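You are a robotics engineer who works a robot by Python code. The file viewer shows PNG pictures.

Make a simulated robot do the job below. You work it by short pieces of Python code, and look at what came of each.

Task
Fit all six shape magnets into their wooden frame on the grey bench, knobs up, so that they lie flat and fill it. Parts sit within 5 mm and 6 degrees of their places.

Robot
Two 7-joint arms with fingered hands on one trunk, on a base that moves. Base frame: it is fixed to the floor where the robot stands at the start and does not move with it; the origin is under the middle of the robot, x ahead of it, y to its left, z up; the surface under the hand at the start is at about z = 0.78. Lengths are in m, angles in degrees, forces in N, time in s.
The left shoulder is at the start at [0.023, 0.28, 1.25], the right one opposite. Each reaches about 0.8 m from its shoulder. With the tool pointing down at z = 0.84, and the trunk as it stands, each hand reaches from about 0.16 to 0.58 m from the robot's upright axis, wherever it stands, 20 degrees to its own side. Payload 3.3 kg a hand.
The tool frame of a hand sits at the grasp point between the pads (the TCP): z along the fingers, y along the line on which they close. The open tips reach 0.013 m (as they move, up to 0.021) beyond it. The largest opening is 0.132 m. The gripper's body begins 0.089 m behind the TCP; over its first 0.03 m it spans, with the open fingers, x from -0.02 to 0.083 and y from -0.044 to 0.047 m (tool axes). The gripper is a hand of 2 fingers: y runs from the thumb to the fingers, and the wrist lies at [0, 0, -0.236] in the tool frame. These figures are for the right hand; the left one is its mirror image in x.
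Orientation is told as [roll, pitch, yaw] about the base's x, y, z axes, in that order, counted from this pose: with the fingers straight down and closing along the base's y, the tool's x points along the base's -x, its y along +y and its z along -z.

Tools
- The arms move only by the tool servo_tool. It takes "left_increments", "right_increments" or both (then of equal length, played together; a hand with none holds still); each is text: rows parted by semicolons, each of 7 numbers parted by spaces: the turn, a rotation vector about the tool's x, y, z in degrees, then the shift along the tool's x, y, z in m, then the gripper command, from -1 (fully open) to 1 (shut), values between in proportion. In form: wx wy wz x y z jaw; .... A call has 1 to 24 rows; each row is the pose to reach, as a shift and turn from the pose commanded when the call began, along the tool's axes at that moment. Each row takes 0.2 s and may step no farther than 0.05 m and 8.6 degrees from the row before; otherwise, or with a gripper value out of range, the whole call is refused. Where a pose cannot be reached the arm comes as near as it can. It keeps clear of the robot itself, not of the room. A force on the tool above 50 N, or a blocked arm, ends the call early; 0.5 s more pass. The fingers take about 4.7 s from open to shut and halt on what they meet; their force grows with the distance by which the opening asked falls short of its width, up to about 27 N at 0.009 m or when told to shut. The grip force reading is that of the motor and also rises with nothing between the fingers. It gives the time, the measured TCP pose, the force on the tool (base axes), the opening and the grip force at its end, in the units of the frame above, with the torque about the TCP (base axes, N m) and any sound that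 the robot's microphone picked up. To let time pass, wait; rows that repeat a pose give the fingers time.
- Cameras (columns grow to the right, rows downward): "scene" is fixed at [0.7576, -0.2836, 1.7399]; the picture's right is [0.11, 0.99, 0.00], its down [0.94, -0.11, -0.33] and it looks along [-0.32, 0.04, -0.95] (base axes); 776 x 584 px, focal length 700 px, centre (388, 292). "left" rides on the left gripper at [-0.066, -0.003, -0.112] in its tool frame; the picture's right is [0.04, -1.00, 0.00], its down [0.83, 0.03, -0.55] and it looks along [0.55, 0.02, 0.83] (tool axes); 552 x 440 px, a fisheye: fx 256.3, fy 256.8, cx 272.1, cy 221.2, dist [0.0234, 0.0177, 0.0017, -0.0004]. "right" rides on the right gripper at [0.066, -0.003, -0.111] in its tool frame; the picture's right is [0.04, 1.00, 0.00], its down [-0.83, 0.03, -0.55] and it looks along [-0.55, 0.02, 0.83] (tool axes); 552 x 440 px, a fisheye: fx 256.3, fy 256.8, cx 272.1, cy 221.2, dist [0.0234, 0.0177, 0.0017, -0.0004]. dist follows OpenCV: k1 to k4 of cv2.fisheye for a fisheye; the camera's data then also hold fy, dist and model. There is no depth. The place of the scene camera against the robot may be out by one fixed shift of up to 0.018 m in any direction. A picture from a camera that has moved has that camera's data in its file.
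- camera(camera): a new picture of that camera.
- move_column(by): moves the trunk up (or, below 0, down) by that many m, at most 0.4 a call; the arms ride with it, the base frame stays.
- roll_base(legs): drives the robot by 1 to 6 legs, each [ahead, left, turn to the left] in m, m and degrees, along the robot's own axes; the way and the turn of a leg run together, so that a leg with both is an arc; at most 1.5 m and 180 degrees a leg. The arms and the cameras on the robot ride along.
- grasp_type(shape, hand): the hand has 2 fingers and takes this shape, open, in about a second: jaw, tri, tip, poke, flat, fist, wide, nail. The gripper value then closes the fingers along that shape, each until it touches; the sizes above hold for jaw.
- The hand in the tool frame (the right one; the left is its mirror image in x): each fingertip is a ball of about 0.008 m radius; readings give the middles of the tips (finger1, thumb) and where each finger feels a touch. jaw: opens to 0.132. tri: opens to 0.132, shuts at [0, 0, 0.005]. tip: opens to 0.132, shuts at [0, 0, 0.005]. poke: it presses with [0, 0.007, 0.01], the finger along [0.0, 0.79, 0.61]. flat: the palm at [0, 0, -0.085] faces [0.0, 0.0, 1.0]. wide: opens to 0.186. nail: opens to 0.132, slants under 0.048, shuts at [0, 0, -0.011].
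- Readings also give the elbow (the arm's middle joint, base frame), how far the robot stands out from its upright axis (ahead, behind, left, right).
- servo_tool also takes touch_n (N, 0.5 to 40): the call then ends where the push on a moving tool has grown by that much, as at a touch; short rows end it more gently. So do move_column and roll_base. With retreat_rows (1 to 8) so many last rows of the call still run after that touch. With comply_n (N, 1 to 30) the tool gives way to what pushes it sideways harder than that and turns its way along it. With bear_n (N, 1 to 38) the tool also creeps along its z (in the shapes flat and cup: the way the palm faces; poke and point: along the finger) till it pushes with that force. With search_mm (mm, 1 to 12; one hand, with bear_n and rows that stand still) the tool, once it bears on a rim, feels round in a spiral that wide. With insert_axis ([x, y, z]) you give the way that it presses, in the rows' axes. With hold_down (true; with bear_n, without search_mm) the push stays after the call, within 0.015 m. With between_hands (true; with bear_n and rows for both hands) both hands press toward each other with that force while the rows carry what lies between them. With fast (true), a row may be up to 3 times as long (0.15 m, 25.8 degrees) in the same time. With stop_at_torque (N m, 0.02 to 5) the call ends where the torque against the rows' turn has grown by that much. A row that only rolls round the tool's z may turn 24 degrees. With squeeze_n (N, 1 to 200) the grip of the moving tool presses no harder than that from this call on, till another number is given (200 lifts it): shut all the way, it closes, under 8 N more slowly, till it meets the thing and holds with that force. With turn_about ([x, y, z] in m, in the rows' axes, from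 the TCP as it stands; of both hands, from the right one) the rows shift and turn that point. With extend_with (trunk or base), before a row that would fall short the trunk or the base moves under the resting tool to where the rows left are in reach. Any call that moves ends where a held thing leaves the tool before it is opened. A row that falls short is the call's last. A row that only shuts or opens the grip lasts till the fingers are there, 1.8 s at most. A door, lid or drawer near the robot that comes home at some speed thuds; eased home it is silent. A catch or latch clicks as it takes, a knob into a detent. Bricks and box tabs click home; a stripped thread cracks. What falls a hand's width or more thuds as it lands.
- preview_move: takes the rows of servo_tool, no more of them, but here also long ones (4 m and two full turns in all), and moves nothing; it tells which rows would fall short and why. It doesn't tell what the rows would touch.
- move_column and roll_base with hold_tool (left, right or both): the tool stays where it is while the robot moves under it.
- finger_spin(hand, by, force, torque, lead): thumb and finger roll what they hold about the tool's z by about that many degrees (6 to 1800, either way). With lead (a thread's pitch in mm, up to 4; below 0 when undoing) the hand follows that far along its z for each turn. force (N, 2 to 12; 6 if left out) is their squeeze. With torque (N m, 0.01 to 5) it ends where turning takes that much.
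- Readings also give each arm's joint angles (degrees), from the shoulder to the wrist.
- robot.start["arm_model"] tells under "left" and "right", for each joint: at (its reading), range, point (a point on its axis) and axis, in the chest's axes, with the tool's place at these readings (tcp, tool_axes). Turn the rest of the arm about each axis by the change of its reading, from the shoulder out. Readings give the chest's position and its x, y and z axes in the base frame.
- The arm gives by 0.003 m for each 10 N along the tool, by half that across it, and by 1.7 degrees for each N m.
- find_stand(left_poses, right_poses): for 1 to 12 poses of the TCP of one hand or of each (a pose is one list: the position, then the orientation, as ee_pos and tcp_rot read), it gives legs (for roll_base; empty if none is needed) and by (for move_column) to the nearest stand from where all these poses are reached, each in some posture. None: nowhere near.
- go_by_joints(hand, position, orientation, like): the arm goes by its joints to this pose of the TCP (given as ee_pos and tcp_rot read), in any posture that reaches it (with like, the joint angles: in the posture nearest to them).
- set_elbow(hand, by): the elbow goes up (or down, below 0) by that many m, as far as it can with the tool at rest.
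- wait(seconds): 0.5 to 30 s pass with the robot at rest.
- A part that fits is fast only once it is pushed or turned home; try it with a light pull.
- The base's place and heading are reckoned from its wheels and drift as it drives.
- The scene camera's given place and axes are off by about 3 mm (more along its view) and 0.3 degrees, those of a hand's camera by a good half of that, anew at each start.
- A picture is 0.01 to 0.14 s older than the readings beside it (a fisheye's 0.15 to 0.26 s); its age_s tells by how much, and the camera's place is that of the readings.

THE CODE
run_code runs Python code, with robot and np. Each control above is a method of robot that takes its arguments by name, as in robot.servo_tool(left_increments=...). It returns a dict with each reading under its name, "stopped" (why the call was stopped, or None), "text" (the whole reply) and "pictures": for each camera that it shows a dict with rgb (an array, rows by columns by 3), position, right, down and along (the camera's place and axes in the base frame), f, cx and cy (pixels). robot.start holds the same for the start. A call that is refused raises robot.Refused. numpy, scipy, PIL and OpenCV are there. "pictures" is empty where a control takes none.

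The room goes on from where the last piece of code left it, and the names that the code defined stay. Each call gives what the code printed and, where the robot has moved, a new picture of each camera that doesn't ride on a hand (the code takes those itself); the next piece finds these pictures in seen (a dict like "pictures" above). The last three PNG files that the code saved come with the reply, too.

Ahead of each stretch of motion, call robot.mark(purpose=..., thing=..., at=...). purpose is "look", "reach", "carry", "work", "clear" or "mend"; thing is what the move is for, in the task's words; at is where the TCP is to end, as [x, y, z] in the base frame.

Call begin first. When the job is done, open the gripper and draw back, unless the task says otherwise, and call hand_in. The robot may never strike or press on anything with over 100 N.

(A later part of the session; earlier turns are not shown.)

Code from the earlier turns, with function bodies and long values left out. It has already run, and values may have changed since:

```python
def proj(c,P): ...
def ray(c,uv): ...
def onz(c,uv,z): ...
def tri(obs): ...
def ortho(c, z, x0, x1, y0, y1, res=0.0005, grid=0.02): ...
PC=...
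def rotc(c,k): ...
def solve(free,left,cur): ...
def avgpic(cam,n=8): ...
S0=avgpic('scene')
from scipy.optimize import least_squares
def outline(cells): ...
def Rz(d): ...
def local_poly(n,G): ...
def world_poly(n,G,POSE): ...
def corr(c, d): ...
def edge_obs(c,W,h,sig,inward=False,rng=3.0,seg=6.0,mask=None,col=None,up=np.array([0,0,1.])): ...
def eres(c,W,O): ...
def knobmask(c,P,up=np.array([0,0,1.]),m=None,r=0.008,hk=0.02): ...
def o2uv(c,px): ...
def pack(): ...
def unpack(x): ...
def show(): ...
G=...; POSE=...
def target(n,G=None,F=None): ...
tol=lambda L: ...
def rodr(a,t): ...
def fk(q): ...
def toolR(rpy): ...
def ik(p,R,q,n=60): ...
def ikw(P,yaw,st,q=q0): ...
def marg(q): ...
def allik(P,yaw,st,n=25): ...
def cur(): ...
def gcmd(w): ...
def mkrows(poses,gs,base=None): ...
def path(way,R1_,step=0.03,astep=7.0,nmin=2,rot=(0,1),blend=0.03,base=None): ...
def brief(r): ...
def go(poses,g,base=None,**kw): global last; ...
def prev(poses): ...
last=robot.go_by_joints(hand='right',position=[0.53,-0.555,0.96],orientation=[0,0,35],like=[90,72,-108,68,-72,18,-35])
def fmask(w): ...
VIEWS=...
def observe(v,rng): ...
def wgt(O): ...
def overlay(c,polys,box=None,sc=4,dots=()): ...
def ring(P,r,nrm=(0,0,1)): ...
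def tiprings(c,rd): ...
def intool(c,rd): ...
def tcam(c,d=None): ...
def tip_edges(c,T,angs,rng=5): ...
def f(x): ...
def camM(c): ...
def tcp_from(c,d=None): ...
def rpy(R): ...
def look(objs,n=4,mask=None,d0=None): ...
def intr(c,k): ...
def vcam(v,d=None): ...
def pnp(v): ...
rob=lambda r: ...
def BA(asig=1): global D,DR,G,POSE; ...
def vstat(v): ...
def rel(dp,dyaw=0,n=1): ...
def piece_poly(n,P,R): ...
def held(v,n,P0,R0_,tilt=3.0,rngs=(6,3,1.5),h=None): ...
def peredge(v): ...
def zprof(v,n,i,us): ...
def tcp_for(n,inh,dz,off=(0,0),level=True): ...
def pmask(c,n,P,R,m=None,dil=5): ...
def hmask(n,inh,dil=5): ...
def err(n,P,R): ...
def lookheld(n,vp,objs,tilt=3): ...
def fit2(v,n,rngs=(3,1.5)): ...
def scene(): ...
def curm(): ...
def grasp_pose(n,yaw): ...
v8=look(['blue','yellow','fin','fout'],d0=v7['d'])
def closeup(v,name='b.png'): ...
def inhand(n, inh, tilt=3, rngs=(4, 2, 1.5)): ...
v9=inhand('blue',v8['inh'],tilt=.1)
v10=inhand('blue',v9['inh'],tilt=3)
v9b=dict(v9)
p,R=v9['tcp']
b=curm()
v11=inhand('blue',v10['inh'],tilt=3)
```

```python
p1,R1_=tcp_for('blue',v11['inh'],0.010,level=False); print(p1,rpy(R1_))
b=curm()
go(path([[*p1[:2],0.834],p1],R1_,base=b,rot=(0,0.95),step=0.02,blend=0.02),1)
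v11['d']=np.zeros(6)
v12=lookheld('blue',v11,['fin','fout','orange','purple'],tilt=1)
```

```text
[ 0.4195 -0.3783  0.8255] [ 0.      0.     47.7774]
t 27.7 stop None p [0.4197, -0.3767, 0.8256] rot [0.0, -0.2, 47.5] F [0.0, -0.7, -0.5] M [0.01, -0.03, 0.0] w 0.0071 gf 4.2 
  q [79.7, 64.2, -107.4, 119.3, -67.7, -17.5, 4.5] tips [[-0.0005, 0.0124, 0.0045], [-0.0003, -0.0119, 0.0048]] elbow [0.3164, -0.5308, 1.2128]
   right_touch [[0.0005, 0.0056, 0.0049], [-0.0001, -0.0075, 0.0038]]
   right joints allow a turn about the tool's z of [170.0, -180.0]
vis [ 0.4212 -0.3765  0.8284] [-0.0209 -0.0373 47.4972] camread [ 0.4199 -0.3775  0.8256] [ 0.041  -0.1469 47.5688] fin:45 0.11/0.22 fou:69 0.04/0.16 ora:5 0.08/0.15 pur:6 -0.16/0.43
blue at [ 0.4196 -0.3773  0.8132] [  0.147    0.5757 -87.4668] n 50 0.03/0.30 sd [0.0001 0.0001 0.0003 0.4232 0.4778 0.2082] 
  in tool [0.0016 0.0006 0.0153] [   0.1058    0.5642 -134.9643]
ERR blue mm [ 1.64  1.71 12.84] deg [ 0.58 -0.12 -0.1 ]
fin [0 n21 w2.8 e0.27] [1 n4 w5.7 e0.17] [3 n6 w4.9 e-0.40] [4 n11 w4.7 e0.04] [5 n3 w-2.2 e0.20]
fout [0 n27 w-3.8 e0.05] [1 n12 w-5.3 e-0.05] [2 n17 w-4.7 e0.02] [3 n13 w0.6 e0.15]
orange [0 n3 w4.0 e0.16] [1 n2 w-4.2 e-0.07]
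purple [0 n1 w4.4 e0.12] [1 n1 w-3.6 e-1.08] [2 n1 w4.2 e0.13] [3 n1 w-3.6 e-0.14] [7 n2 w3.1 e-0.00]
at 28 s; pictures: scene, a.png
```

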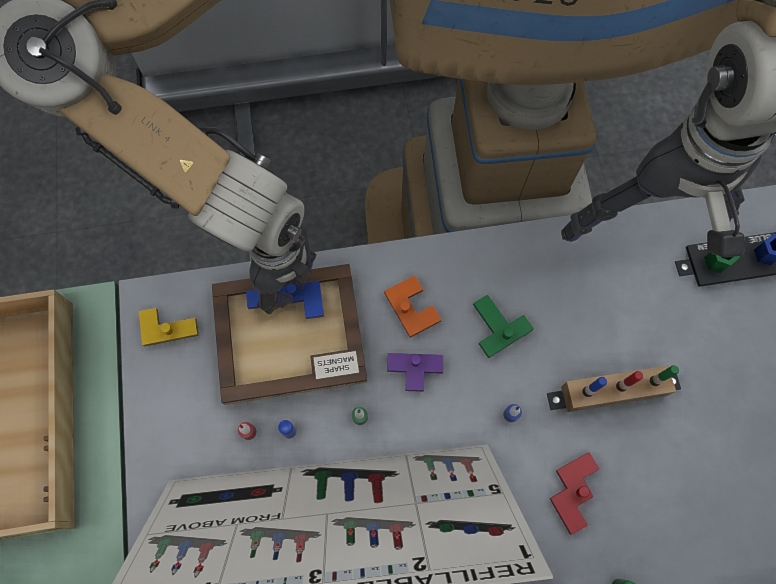

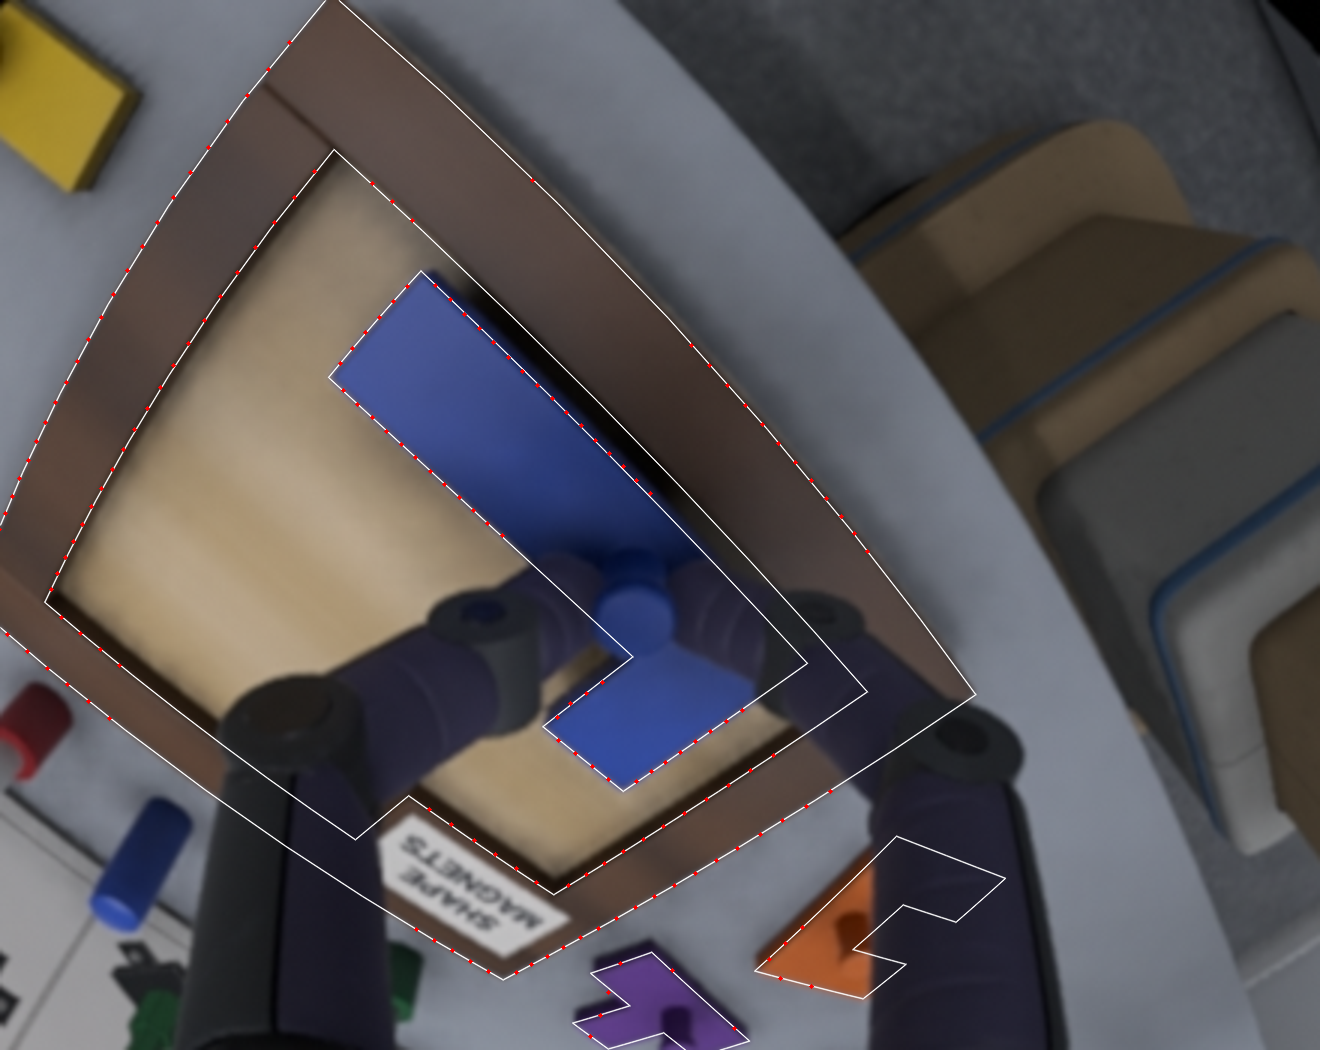

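```python
def place_step(n,v,dz,off=(0,0),nmin=4,level=False,lat=False,**kw):
    p1,R1_=tcp_for(n,v['inh'],dz,off,level=level); b=v['tcp']; print('move',((p1-b[0])*1e3).round(2),(rpy(R1_)-rpy(b[1])).round(2))
    way=[p1] if not lat else [[p1[0],p1[1],b[0][2]+(p1[2]-b[0][2])*lat],p1]
    go(path(way,R1_,base=b,step=0.006,nmin=nmin,blend=0.001,rot=(0,lat or 1)),1,base=b,**kw)
place_step('blue',v12,0.002,off=(0.0003,0),touch_n=2.5)
v13=lookheld('blue',v12,['fin','fout','yellow','orange','purple'],tilt=1)
```

```text
move [ -1.25  -1.77 -10.84] [0.02 0.04 0.1 ]
t 29.0 stop None p [0.4182, -0.3793, 0.8159] rot [0.0, -0.3, 47.6] F [-1.3, -0.6, -0.2] M [0.01, -0.01, 0.0] w 0.0071 gf 4.0 
  q [77.8, 64.2, -107.8, 117.8, -65.6, -18.6, 2.6] tips [[-0.0005, 0.0124, 0.0045], [-0.0003, -0.0119, 0.0048]] elbow [0.3158, -0.5305, 1.2058]
   right_touch [[0.0003, 0.0053, 0.005], [0.0003, -0.0072, 0.0044]]
   right joints allow a turn about the tool's z of [170.0, -170.0]
vis [ 0.4201 -0.3787  0.8161] [-0.0707 -0.1939 47.6074] camread [ 0.418  -0.3789  0.8153] [ 0.0021 -0.2623 47.7509] fin:49 0.13/0.27 fou:84 0.07/0.14 yel:13 0.40/0.26 ora:5 0.13/0.19 pur:5 -0.18/0.45
blue at [ 0.4186 -0.3794  0.8011] [  0.2316   0.2465 -87.56  ] n 51 -0.01/0.18 sd [0.0001 0.0001 0.0003 0.4139 0.451  0.2022] 
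  in tool [0.0016 0.0007 0.015 ] [   0.0447    0.1589 -135.1679]
ERR blue mm [ 0.46 -0.37  0.77] deg [ 0.26 -0.22 -0.2 ]
fin [0 n22 w3.1 e0.27] [1 n5 w6.2 e0.10] [3 n6 w5.4 e-0.44] [4 n13 w5.2 e-0.04] [5 n3 w-2.8 e0.60]
fout [0 n28 w-4.2 e0.05] [1 n12 w-5.7 e0.04] [2 n17 w-5.1 e0.00] [3 n27 w0.9 e0.21]
yellow [1 n5 w-4.4 e0.09] [2 n4 w5.3 e0.77] [3 n4 w3.3 e0.38]
orange [0 n3 w4.2 e0.28] [1 n2 w-4.4 e-0.09]
purple [0 n1 w4.7 e0.15] [1 n1 w-3.8 e-1.03] [2 n1 w4.4 e0.18] [7 n2 w3.4 e-0.11]
at 29 s; pictures: scene, a.png
```

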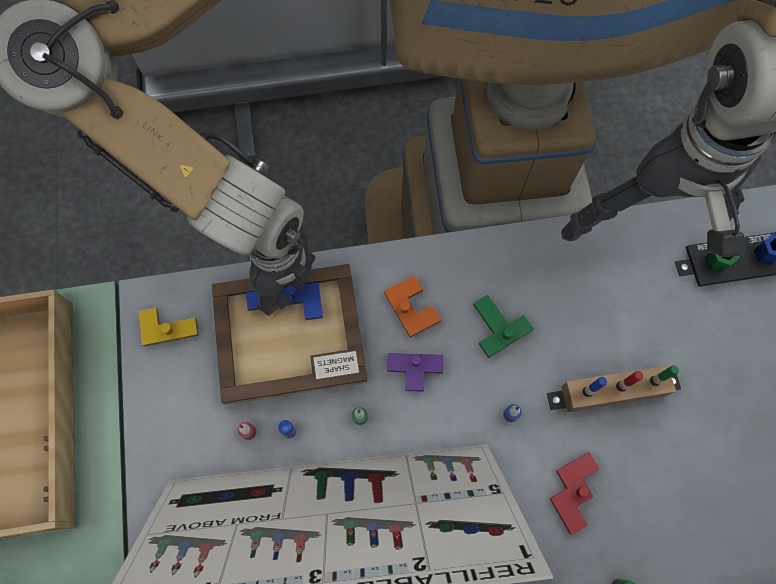

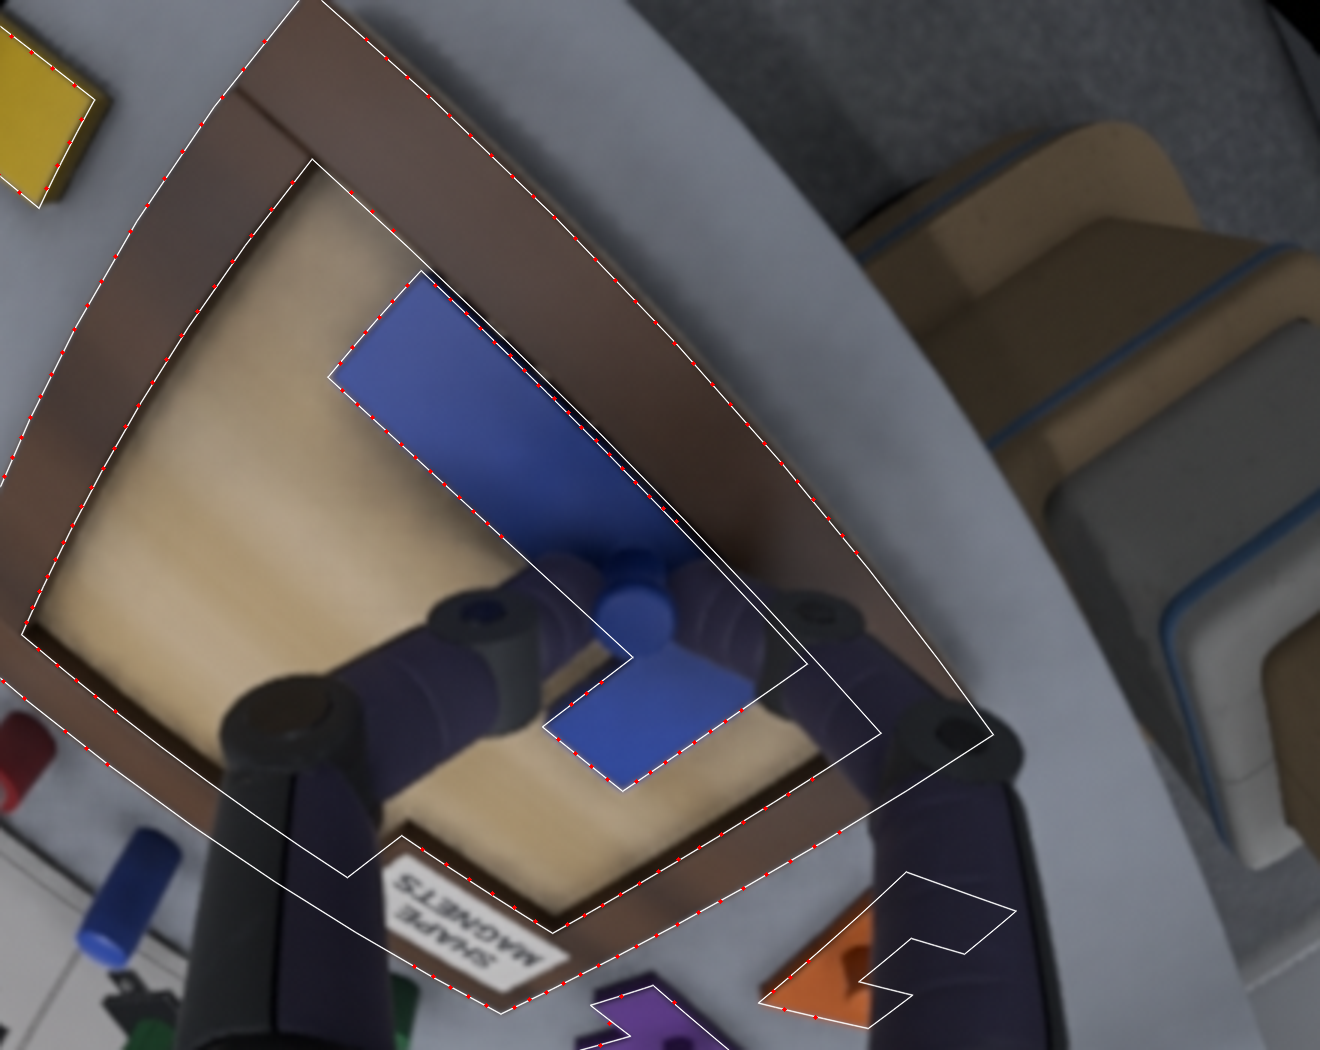

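```python
place_step('blue',v13,-0.0006,off=(-0.0002,0),nmin=2,touch_n=2.5)
v14=lookheld('blue',v13,['fin','fout','yellow','orange','purple'],tilt=.5)
def scene_check(n,z=None):
    vs=scene(); c=vcam(vs); t=target(n); z=G['zf'] if z is None else z; x=t.copy()
    q=proj(vcam(VIEWS[0]),np.array([[a*.026,b*.026,0] for a,b in PC[n] if (a,b)!=(0,0)])@Rz(P0[n][2]).T+[*P0[n][:2],G['zp']]).round().astype(int); col=np.median(S0['f32'][q[:,1],q[:,0]],0)
    for rng in (2,1.25):
        W=piece_poly(n,np.r_[x[:2],z],Rz(x[2])); O=edge_obs(c,W,.006,.6,rng=rng,mask=knobmask(c,np.r_[x[:2],z]),col=col,seg=5)
        x=least_squares(lambda x:np.r_[rob(eres(c,piece_poly(n,np.r_[x[:2],z],Rz(x[2])),O)*wgt(O)),(x-t)/[.003,.003,3]],x,x_scale=[.001,.001,1]).x
    print('scene',len(O),end=' '); err(n,np.r_[x[:2],z],Rz(x[2])); return x
P0={n:list(POSE[n]) for n in PC}; P0['blue']=[0.5371,-0.5581,1.31]
scene_check('blue')
```

```text
move [-0.63  0.37 -1.37] [0.07 0.19 0.19]
t 30.1 stop stopped in row 2 (right hand): the force on the tool changed by as much as was asked; the commanded pose now lies on the row's line, as far along as the tool got p [0.4187, -0.3789, 0.8155] rot [0.0, -0.3, 47.6] F [0.1, 0.0, -0.8] M [0.0, -0.01, -0.04] w 0.0071 gf 3.9 
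  q [77.8, 64.0, -107.8, 117.7, -65.6, -18.6, 2.6] tips [[-0.0005, 0.0124, 0.0045], [-0.0003, -0.0119, 0.0048]] elbow [0.3169, -0.5344, 1.2069]
   right_touch [[0.0008, 0.006, 0.0051], [0.0, -0.0068, 0.0043]]
   right joints allow a turn about the tool's z of [170.0, -170.0]
   stopped in row 2 (right hand) the force on the tool changed by as much as was asked; the commanded pose now lies on the row's line, as far along as the tool got
vis [ 0.4202 -0.3785  0.8155] [-0.0744 -0.2014 47.614 ] camread [ 0.4184 -0.3785  0.8149] [ 0.0038 -0.2499 47.7657] fin:49 0.14/0.27 fou:84 0.07/0.15 yel:13 0.39/0.25 ora:5 0.12/0.18 pur:5 -0.15/0.37
blue at [ 0.4186 -0.3793  0.8005] [  0.0608   0.18   -87.5616] n 51 0.00/0.16 sd [0.0001 0.0001 0.0003 0.3361 0.35   0.173 ] 
  in tool [0.0016 0.0007 0.015 ] [  -0.1339    0.0896 -135.1759]
ERR blue mm [ 0.53 -0.25  0.15] deg [ 0.18 -0.05 -0.2 ]
fin [0 n22 w3.1 e0.26] [1 n5 w6.2 e0.11] [3 n6 w5.4 e-0.41] [4 n13 w5.2 e-0.00] [5 n3 w-2.8 e0.61]
fout [0 n29 w-4.2 e0.05] [1 n12 w-5.7 e0.04] [2 n17 w-5.1 e0.02] [3 n26 w0.9 e0.22]
yellow [1 n5 w-4.4 e0.13] [2 n4 w5.4 e0.70] [3 n4 w3.3 e0.38]
orange [0 n3 w4.3 e0.19] [1 n2 w-4.4 e-0.09]
purple [0 n1 w4.7 e0.11] [1 n1 w-3.9 e-0.87] [2 n1 w4.4 e0.18] [7 n2 w3.4 e-0.08]
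scene 15 ERR blue mm [ 1.19 -0.32  0.  ] deg [ 0.    0.   -0.31]
at 30 s; pictures: scene, a.png
```

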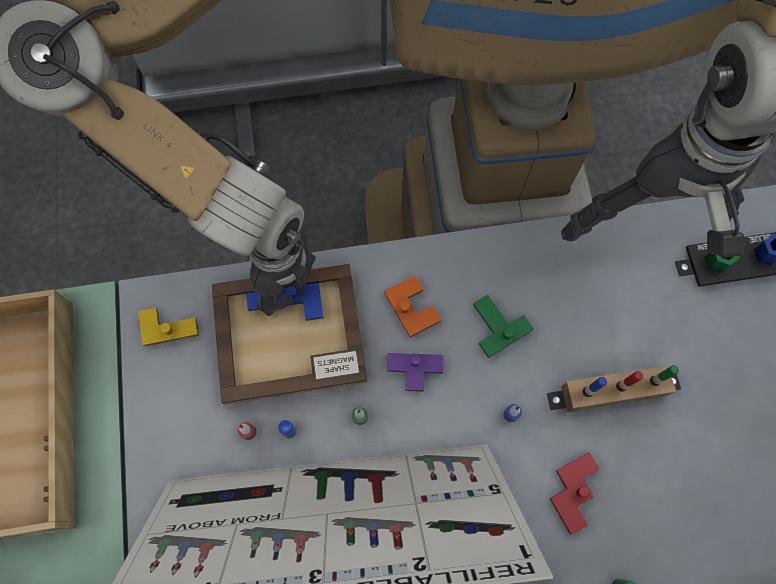

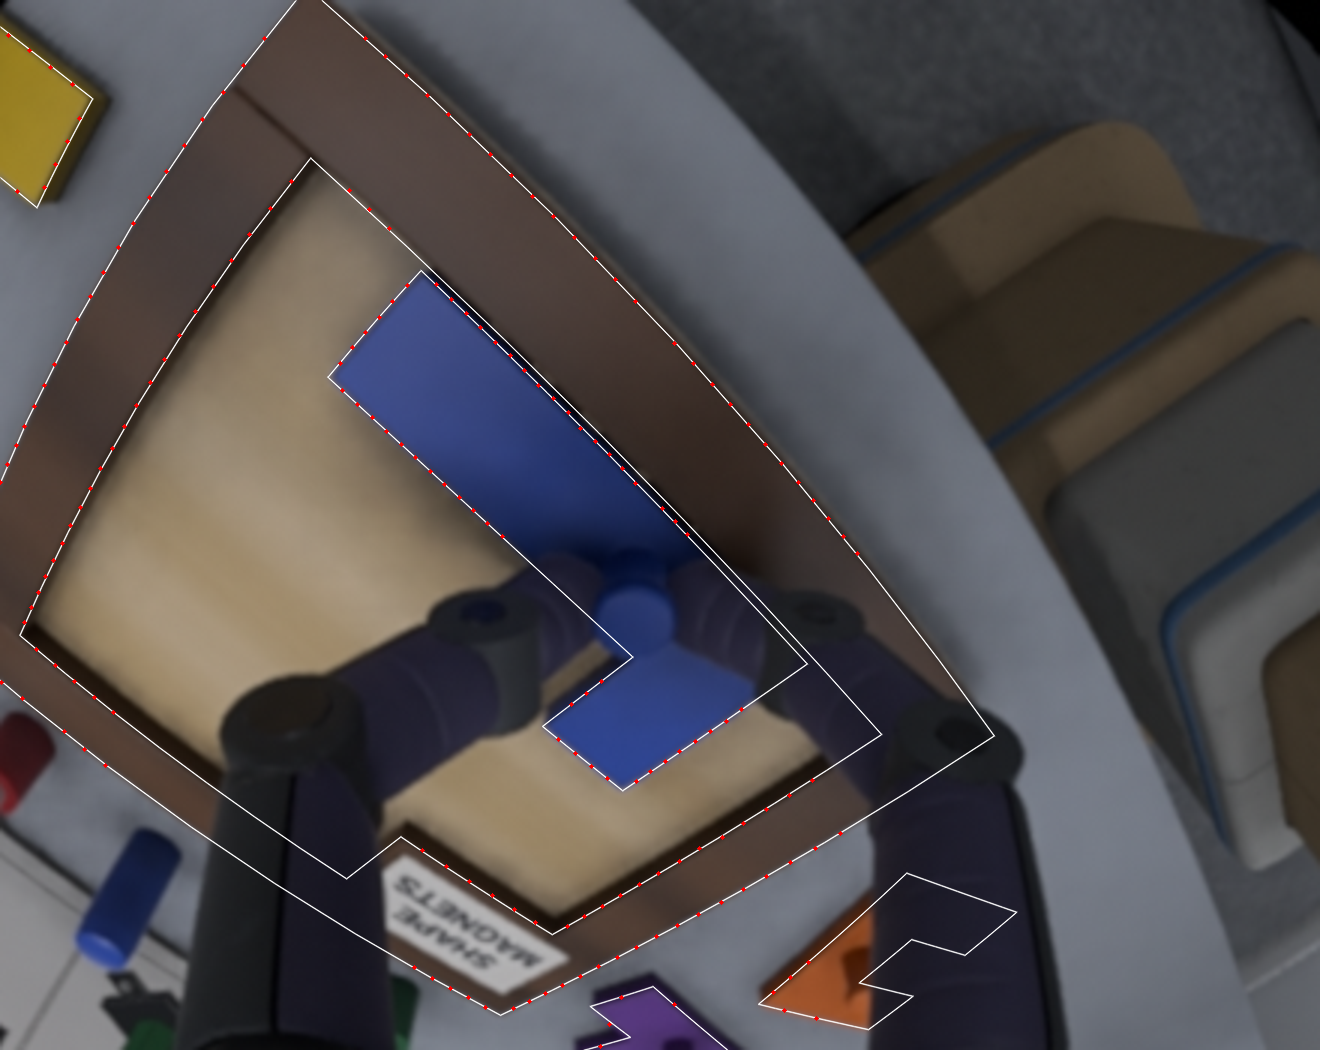

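```python
go(rel([-0.0012,0.0002,-0.0006],0.2,n=2),1)
v15=lookheld('blue',v14,['fin','fout','yellow','orange','purple'],tilt=.5)
scene_check('blue')
```

```text
t 30.9 stop None p [0.4173, -0.3796, 0.8144] rot [-0.3, 0.1, 48.2] F [-0.6, 0.0, 1.9] M [-0.01, 0.0, -0.03] w 0.0071 gf 4.0 
  q [77.7, 63.7, -107.9, 117.9, -65.9, -19.0, 2.7] tips [[-0.0005, 0.0124, 0.0045], [-0.0003, -0.0119, 0.0048]] elbow [0.3174, -0.5287, 1.2063]
   right_touch [[-0.0004, 0.0065, 0.0048], [0.0001, -0.0083, 0.0071]]
   right joints allow a turn about the tool's z of [170.0, -170.0]
vis [ 0.4192 -0.3781  0.8153] [-0.2368 -0.0237 47.896 ] camread [ 0.4173 -0.3783  0.8145] [-0.188   0.0992 48.1988] fin:49 0.14/0.28 fou:84 0.06/0.13 yel:13 0.39/0.27 ora:5 0.12/0.17 pur:5 -0.14/0.40
blue at [ 0.4179 -0.3789  0.8003] [ -0.145    0.3657 -87.3346] n 52 0.06/0.08 sd [0.0001 0.0001 0.0003 0.3324 0.3388 0.1701] 
  in tool [0.0015 0.0005 0.015 ] [  -0.3298    0.5156 -135.232 ]
ERR blue mm [-0.21  0.18 -0.07] deg [0.36 0.16 0.03]
fin [0 n22 w3.1 e0.29] [1 n5 w6.2 e0.12] [3 n6 w5.4 e-0.42] [4 n13 w5.2 e-0.01] [5 n3 w-2.8 e0.56]
fout [0 n28 w-4.2 e0.05] [1 n12 w-5.7 e0.03] [2 n17 w-5.1 e0.01] [3 n27 w1.0 e0.17]
yellow [1 n5 w-4.4 e0.10] [2 n4 w5.4 e0.73] [3 n4 w3.3 e0.38]
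orange [0 n3 w4.3 e0.23] [1 n2 w-4.4 e-0.08]
purple [0 n1 w4.7 e0.10] [1 n1 w-3.9 e-0.92] [2 n1 w4.4 e0.13] [7 n2 w3.4 e-0.00]
scene 15 ERR blue mm [0.06 0.18 0.  ] deg [0.   0.   0.05]
at 31 s; pictures: scene, a.png
```

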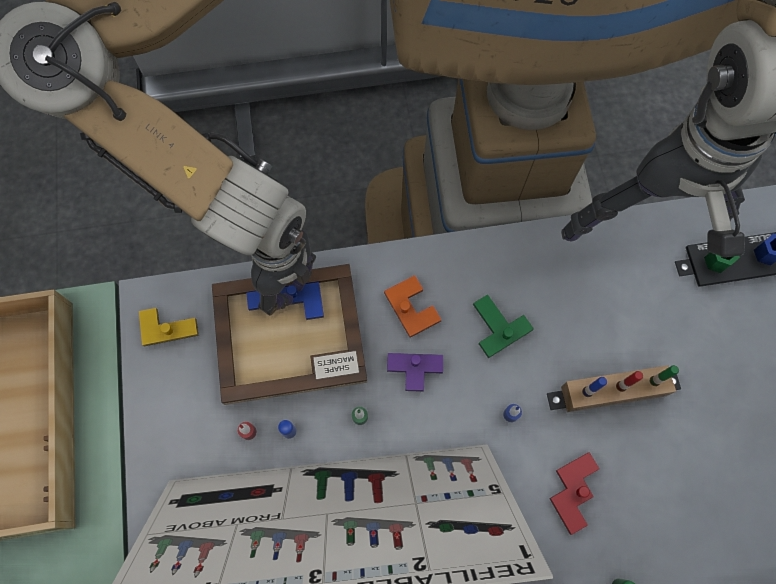

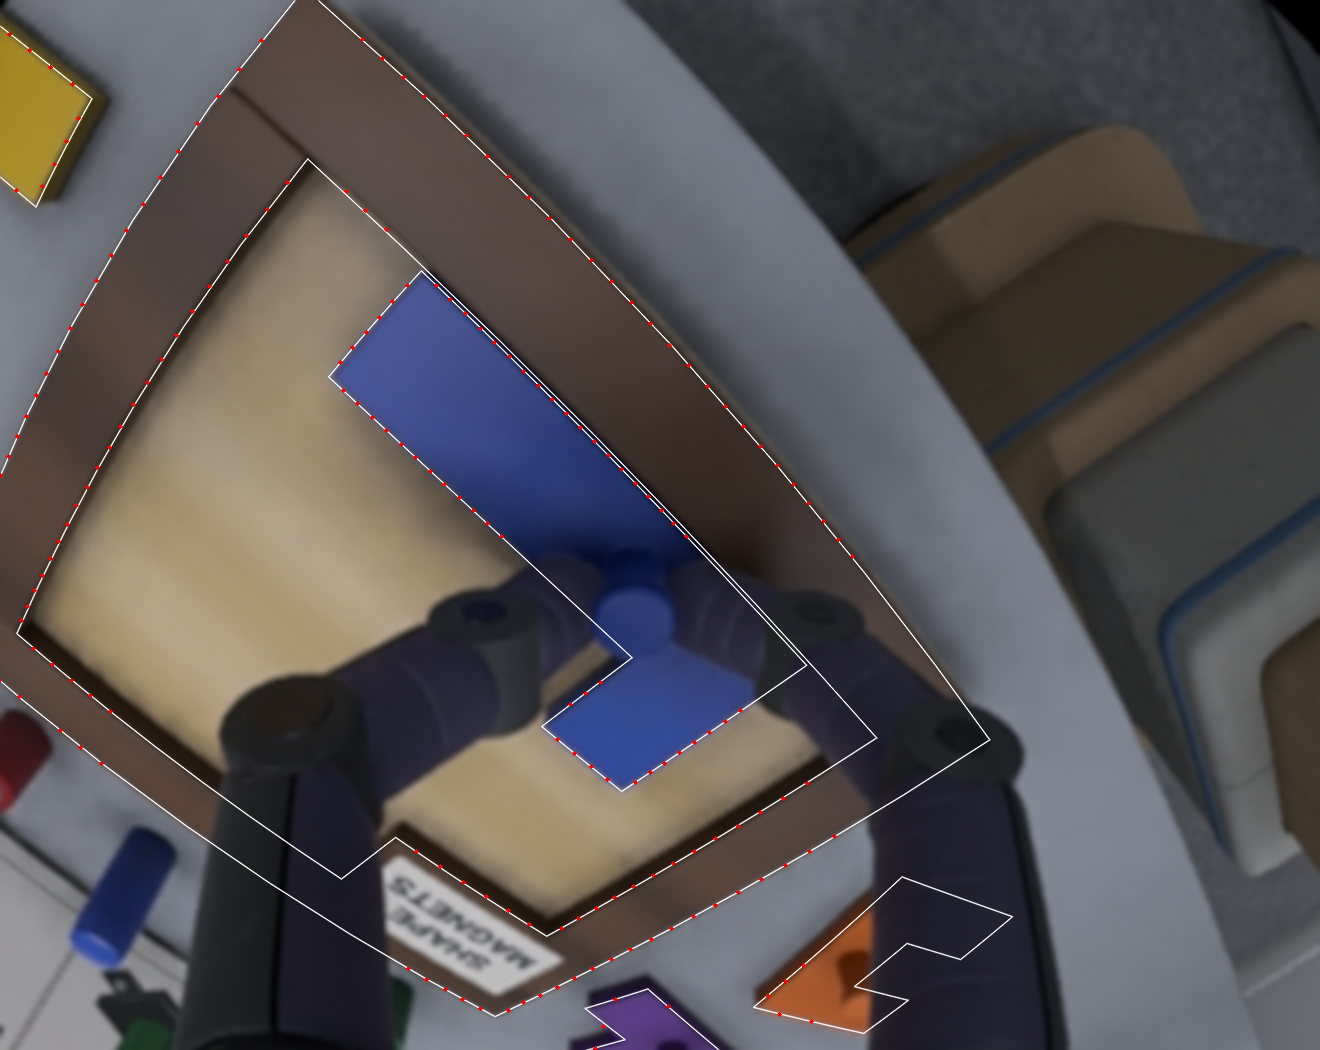

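```python
XG=0.0013; ZG=0.0155
def grasp_pose(n,yaw):
    R=toolR([0,0,yaw]); return np.r_[POSE[n][:2],G['zp']]-R@[XG,0.0002,ZG],R
def comyaw(n,near):
    c=np.mean(PC[n],0); y=np.degrees(np.arctan2(c[1],c[0]))+POSE[n][2]-90
    return y+180*round((near-y)/180)
fl=lambda a:[float(x) for x in a]
def release(n):
    robot.mark(purpose='clear',thing=n+' shape magnet',at=fl(cur()[0]+[0,0,0.03]))
    go(rel([0,0,0]),gcmd(0.024))
def reach(n,yaw,ztop=0.852):
    p1,R1_=grasp_pose(n,yaw); b=curm()
    robot.mark(purpose='reach',thing=n+' shape magnet',at=fl(p1))
    go(path([[*b[0][:2],ztop],[*p1[:2],ztop],[*p1[:2],0.825]],R1_,base=b,rot=(0.08,0.95),step=0.035,astep=8,blend=0.02),gcmd(0.024),base=b)
def knobtool(v,n):
    p,R=v['tcp']; print('knob base in tool',R.T@(np.r_[POSE[n][:2],G['zp']]-p))
release('blue')
YW=comyaw('yellow',-40); print(YW); reach('yellow',YW)
POSE['blue']=[*scene_check('blue'),G['zf']]
va=look(['yellow','fin','fout'],d0=np.zeros(6)); knobtool(va,'yellow')
overlay(vcam(va),[world_poly(n,G,POSE) for n in va['objs']],None,2).save('a.png')
```

```text
t 32.2 stop None p [0.4174, -0.3795, 0.814] rot [-0.1, 0.1, 48.0] F [0.7, 0.3, 1.0] M [0.03, 0.02, -0.01] w 0.0289 gf 0.1 
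  q [77.6, 63.7, -107.8, 117.8, -65.7, -18.8, 2.6] tips [[-0.0007, 0.0226, 0.0045], [0.0004, -0.0211, 0.0046]] elbow [0.3174, -0.5287, 1.2063]
   left_mean force [-0.06, 0.07, -0.12]
   right_mean force [0.02, -0.36, 1.44]
   right_touch [[-0.0004, 0.0215, 0.0136], None]
   right joints allow a turn about the tool's z of [170.0, -170.0]
-39.37695738416073
t 35.7 stop None p [0.448, -0.5569, 0.8233] rot [0.1, -0.1, -39.4] F [-0.2, -0.3, -0.6] M [0.01, 0.01, -0.01] w 0.0244 gf 0.1 
  q [75.0, 75.8, -99.3, 84.3, -64.9, -1.7, 47.5] tips [[0.0001, 0.02, 0.0054], [0.0004, -0.0211, 0.0046]] elbow [0.2614, -0.5554, 1.2198]
   right joints allow a turn about the tool's z of [120.0, -220.0]
scene 18 ERR blue mm [0.02 0.25 0.  ] deg [ 0.    0.   -0.18]
vis [ 0.4504 -0.5576  0.8251] [  0.6142   0.0392 -39.2702] camread [ 0.4491 -0.558   0.824 ] [  0.098   -0.0903 -39.2873] yel:29 0.14/0.14 fin:44 0.09/0.24 fou:43 0.43/0.32
knob base in tool [0.0019 0.     0.0372]
at 36 s; pictures: scene, a.png
```

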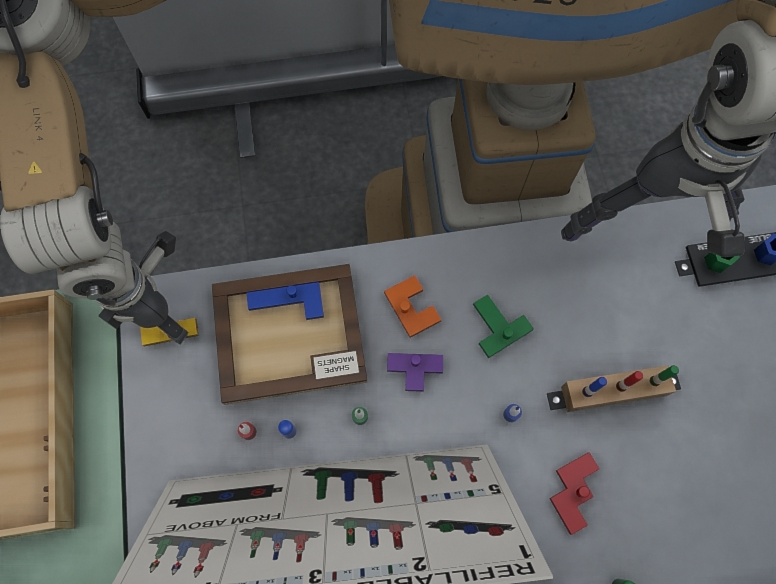

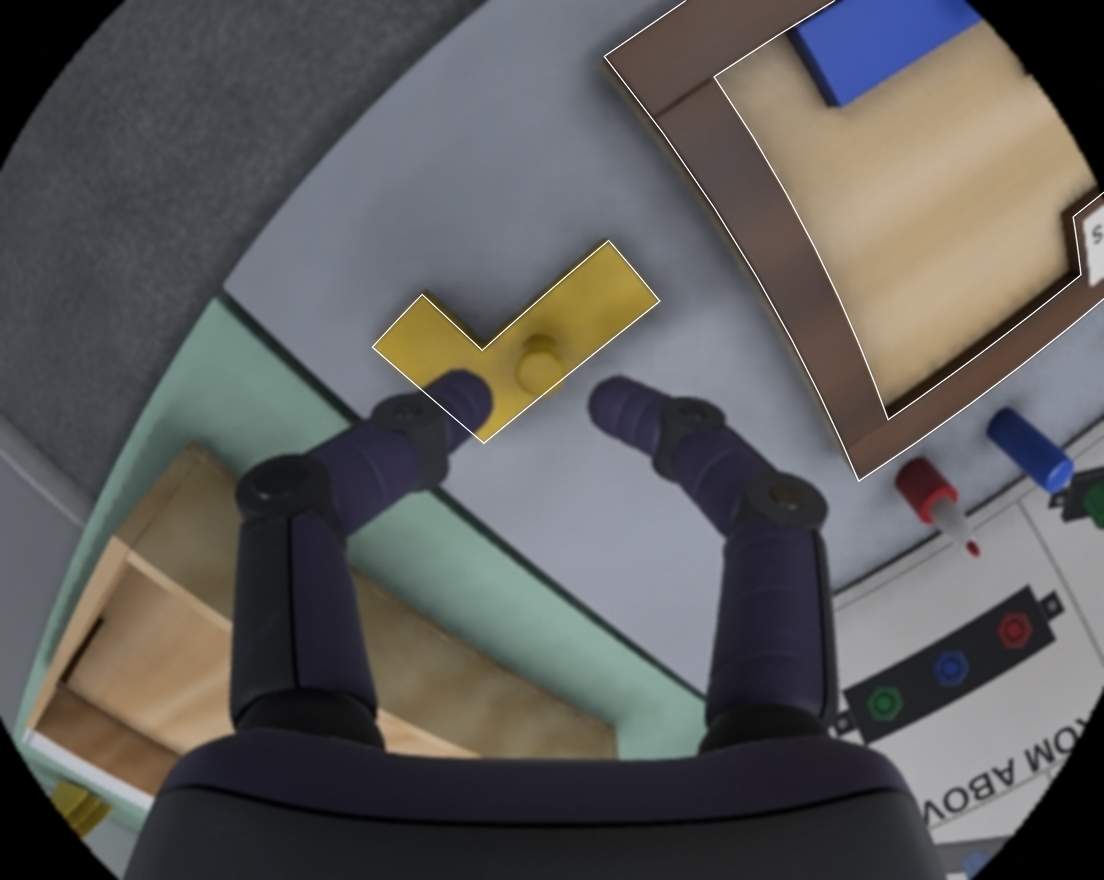

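```python
XG=0.0011; ZG=0.016
def descend_grip(n,yaw,va):
    b=va['tcp']; p1,R1_=grasp_pose(n,yaw)
    go(path([p1],R1_,base=b,step=0.01,nmin=4),gcmd(0.024),base=b)
    v=look(va['objs'],d0=va['d']); held(v,n,np.r_[POSE[n][:2],G['zp']],Rz(POSE[n][2]),tilt=.1)
    k=v['inh'][0]
    if 0<k[0]<0.002 and abs(k[1])<0.003 and 0.0145<k[2]<0.0172:
        go(rel([0,0,0]),1,squeeze_n=4); w=inhand(n,v['inh'],tilt=.3); closeup(w); return v,w
    closeup(v); return v,None
vb,vc=descend_grip('yellow',YW,va)
```

```text
t 37.0 stop None p [0.4473, -0.5572, 0.8017] rot [-0.4, -0.3, -39.4] F [0.2, -0.3, -0.3] M [-0.01, 0.01, 0.0] w 0.0247 gf 0.2 
  q [74.6, 73.7, -104.5, 82.3, -59.6, -1.2, 48.1] tips [[0.0001, 0.02, 0.0054], [0.0004, -0.0211, 0.0046]] elbow [0.2717, -0.5546, 1.2115]
   right_touch [[0.0048, 0.0191, 0.0139], None]
   right joints allow a turn about the tool's z of [130.0, -230.0]
vis [ 0.4496 -0.5574  0.803 ] [ -0.2776   0.2466 -39.1667] camread [ 0.448  -0.5562  0.8032] [ -0.3138  -0.2846 -39.2672] yel:27 0.26/0.42 fin:40 0.19/0.24 fou:44 0.53/0.32
yellow at [ 0.4492 -0.5564  0.7879] [0.014  0.0265 5.6331] n 37 0.09/0.23 sd [0.0001 0.0001 0.0003 0.0988 0.0981 0.1317] 
  in tool [0.0009 0.0005 0.0151] [ 0.0373 -0.3441 44.7991]
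t 38.1 stop None p [0.4477, -0.5572, 0.8016] rot [-0.4, -0.3, -39.4] F [-0.6, -0.2, 0.3] M [0.01, -0.01, -0.01] w 0.0092 gf 4.2 
  q [74.6, 73.6, -104.5, 82.2, -59.6, -1.2, 48.1] tips [[-0.0001, 0.0125, 0.0051], [-0.0004, -0.0125, 0.005]] elbow [0.2717, -0.5546, 1.2115]
   left_mean force [0.14, 0.03, 0.0]
   right_mean force [0.07, 0.1, 0.26]
   right_touch [[0.0001, 0.0062, 0.0044], [0.0003, -0.0075, 0.0036]]
   right joints allow a turn about the tool's z of [130.0, -230.0]
yellow at [ 0.4478 -0.5554  0.7881] [-0.3266 -0.0498  5.5277] n 37 0.12/0.26 sd [0.0001 0.0001 0.0003 0.2806 0.2621 0.1712] 
  in tool [0.001  0.0004 0.015 ] [ 0.0966 -0.0689 44.7992]
at 38 s; pictures: scene, b.png
```

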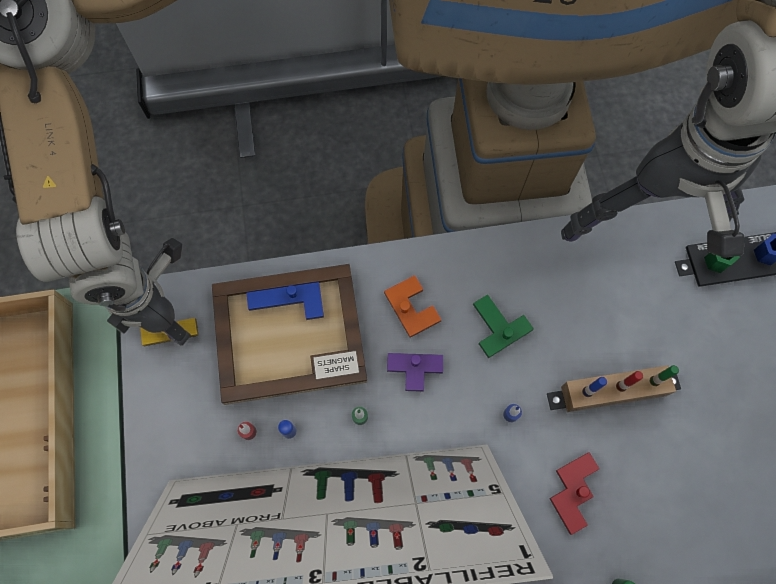

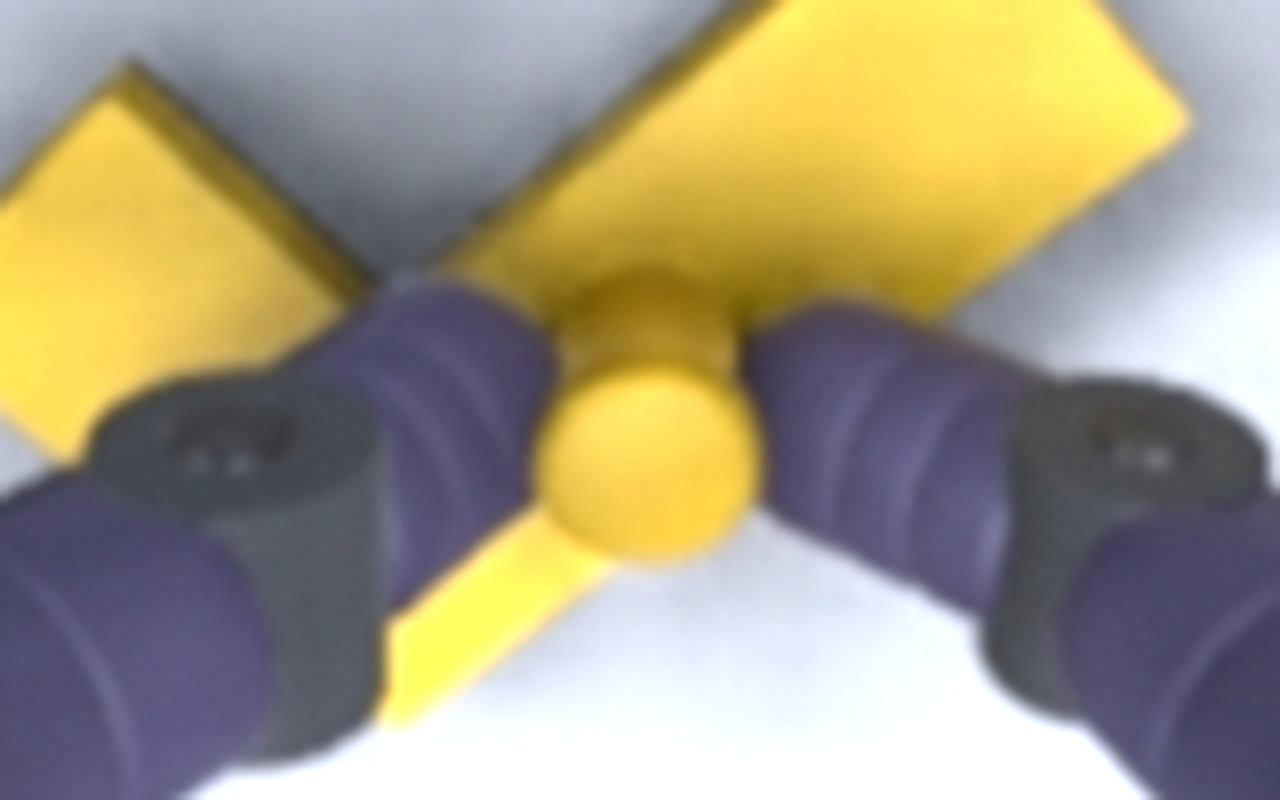

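```python
def carry(n,vb,vc,ztop=0.85,dz=0.010,via=()):
    p1,R1_=tcp_for(n,vc['inh'],dz,level=False); b=vb['tcp']
    robot.mark(purpose='carry',thing=n+' shape magnet',at=fl(p1-[0,0,dz]))
    go(path([[*b[0][:2],ztop],*via,[*p1[:2],ztop],p1],R1_,base=b,rot=(0.12,0.92),step=0.024,astep=8,blend=0.018),1,base=b)
    return last['stopped'] is None
if carry('yellow',vb,vc):
    vd=lookheld('yellow',vc,['fin','fout','orange','purple'],tilt=1)
```

```text
t 41.7 stop None p [0.4411, -0.3238, 0.8229] rot [-0.2, 0.3, 47.5] F [-0.6, 0.7, -0.6] M [0.03, -0.01, -0.03] w 0.009 gf 3.8 
  q [78.8, 51.8, -105.0, 116.9, -71.5, -17.8, 15.4] tips [[-0.0001, 0.0125, 0.0051], [-0.0003, -0.0128, 0.004]] elbow [0.3634, -0.4931, 1.2023]
   right_touch [[0.0006, 0.0053, 0.005], [-0.0004, -0.007, 0.0048]]
   right joints allow a turn about the tool's z of [160.0, -190.0]
vis [ 0.4435 -0.3231  0.826 ] [-0.4293  0.5402 47.3745] camread [ 0.4413 -0.3236  0.8236] [-0.2188  0.4338 47.6799] fin:36 -0.28/0.72 fou:71 -0.06/0.29 ora:9 -0.10/0.09 pur:12 -0.10/0.37
yellow at [ 0.4423 -0.3236  0.8117] [ 0.4585  0.9586 92.5512] n 29 -0.00/0.25 sd [0.0001 0.0002 0.0004 0.5081 0.6513 0.2963] 
  in tool [0.0011 0.0006 0.0143] [ 0.378   0.2733 45.1739]
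ERR yellow mm [ 0.72  2.24 11.4 ] deg [-0.98  0.41 -0.09]
fin [0 n18 w5.3 e-0.15] [1 n13 w5.8 e0.24] [5 n5 w-0.4 e-2.00]
fout [0 n19 w-5.6 e0.08] [1 n16 w-5.8 e-0.10] [2 n20 w-4.1 e0.19] [3 n16 w-1.1 e-0.41]
orange [0 n5 w3.9 e-0.17] [1 n4 w-4.4 e-0.01]
purple [0 n2 w4.4 e-0.10] [1 n2 w-4.0 e-0.66] [2 n2 w4.4 e-0.27] [3 n1 w-4.0 e-0.22] [6 n1 w-4.5 e0.21] [7 n4 w3.4 e0.15]
at 42 s; pictures: scene, a.png
```

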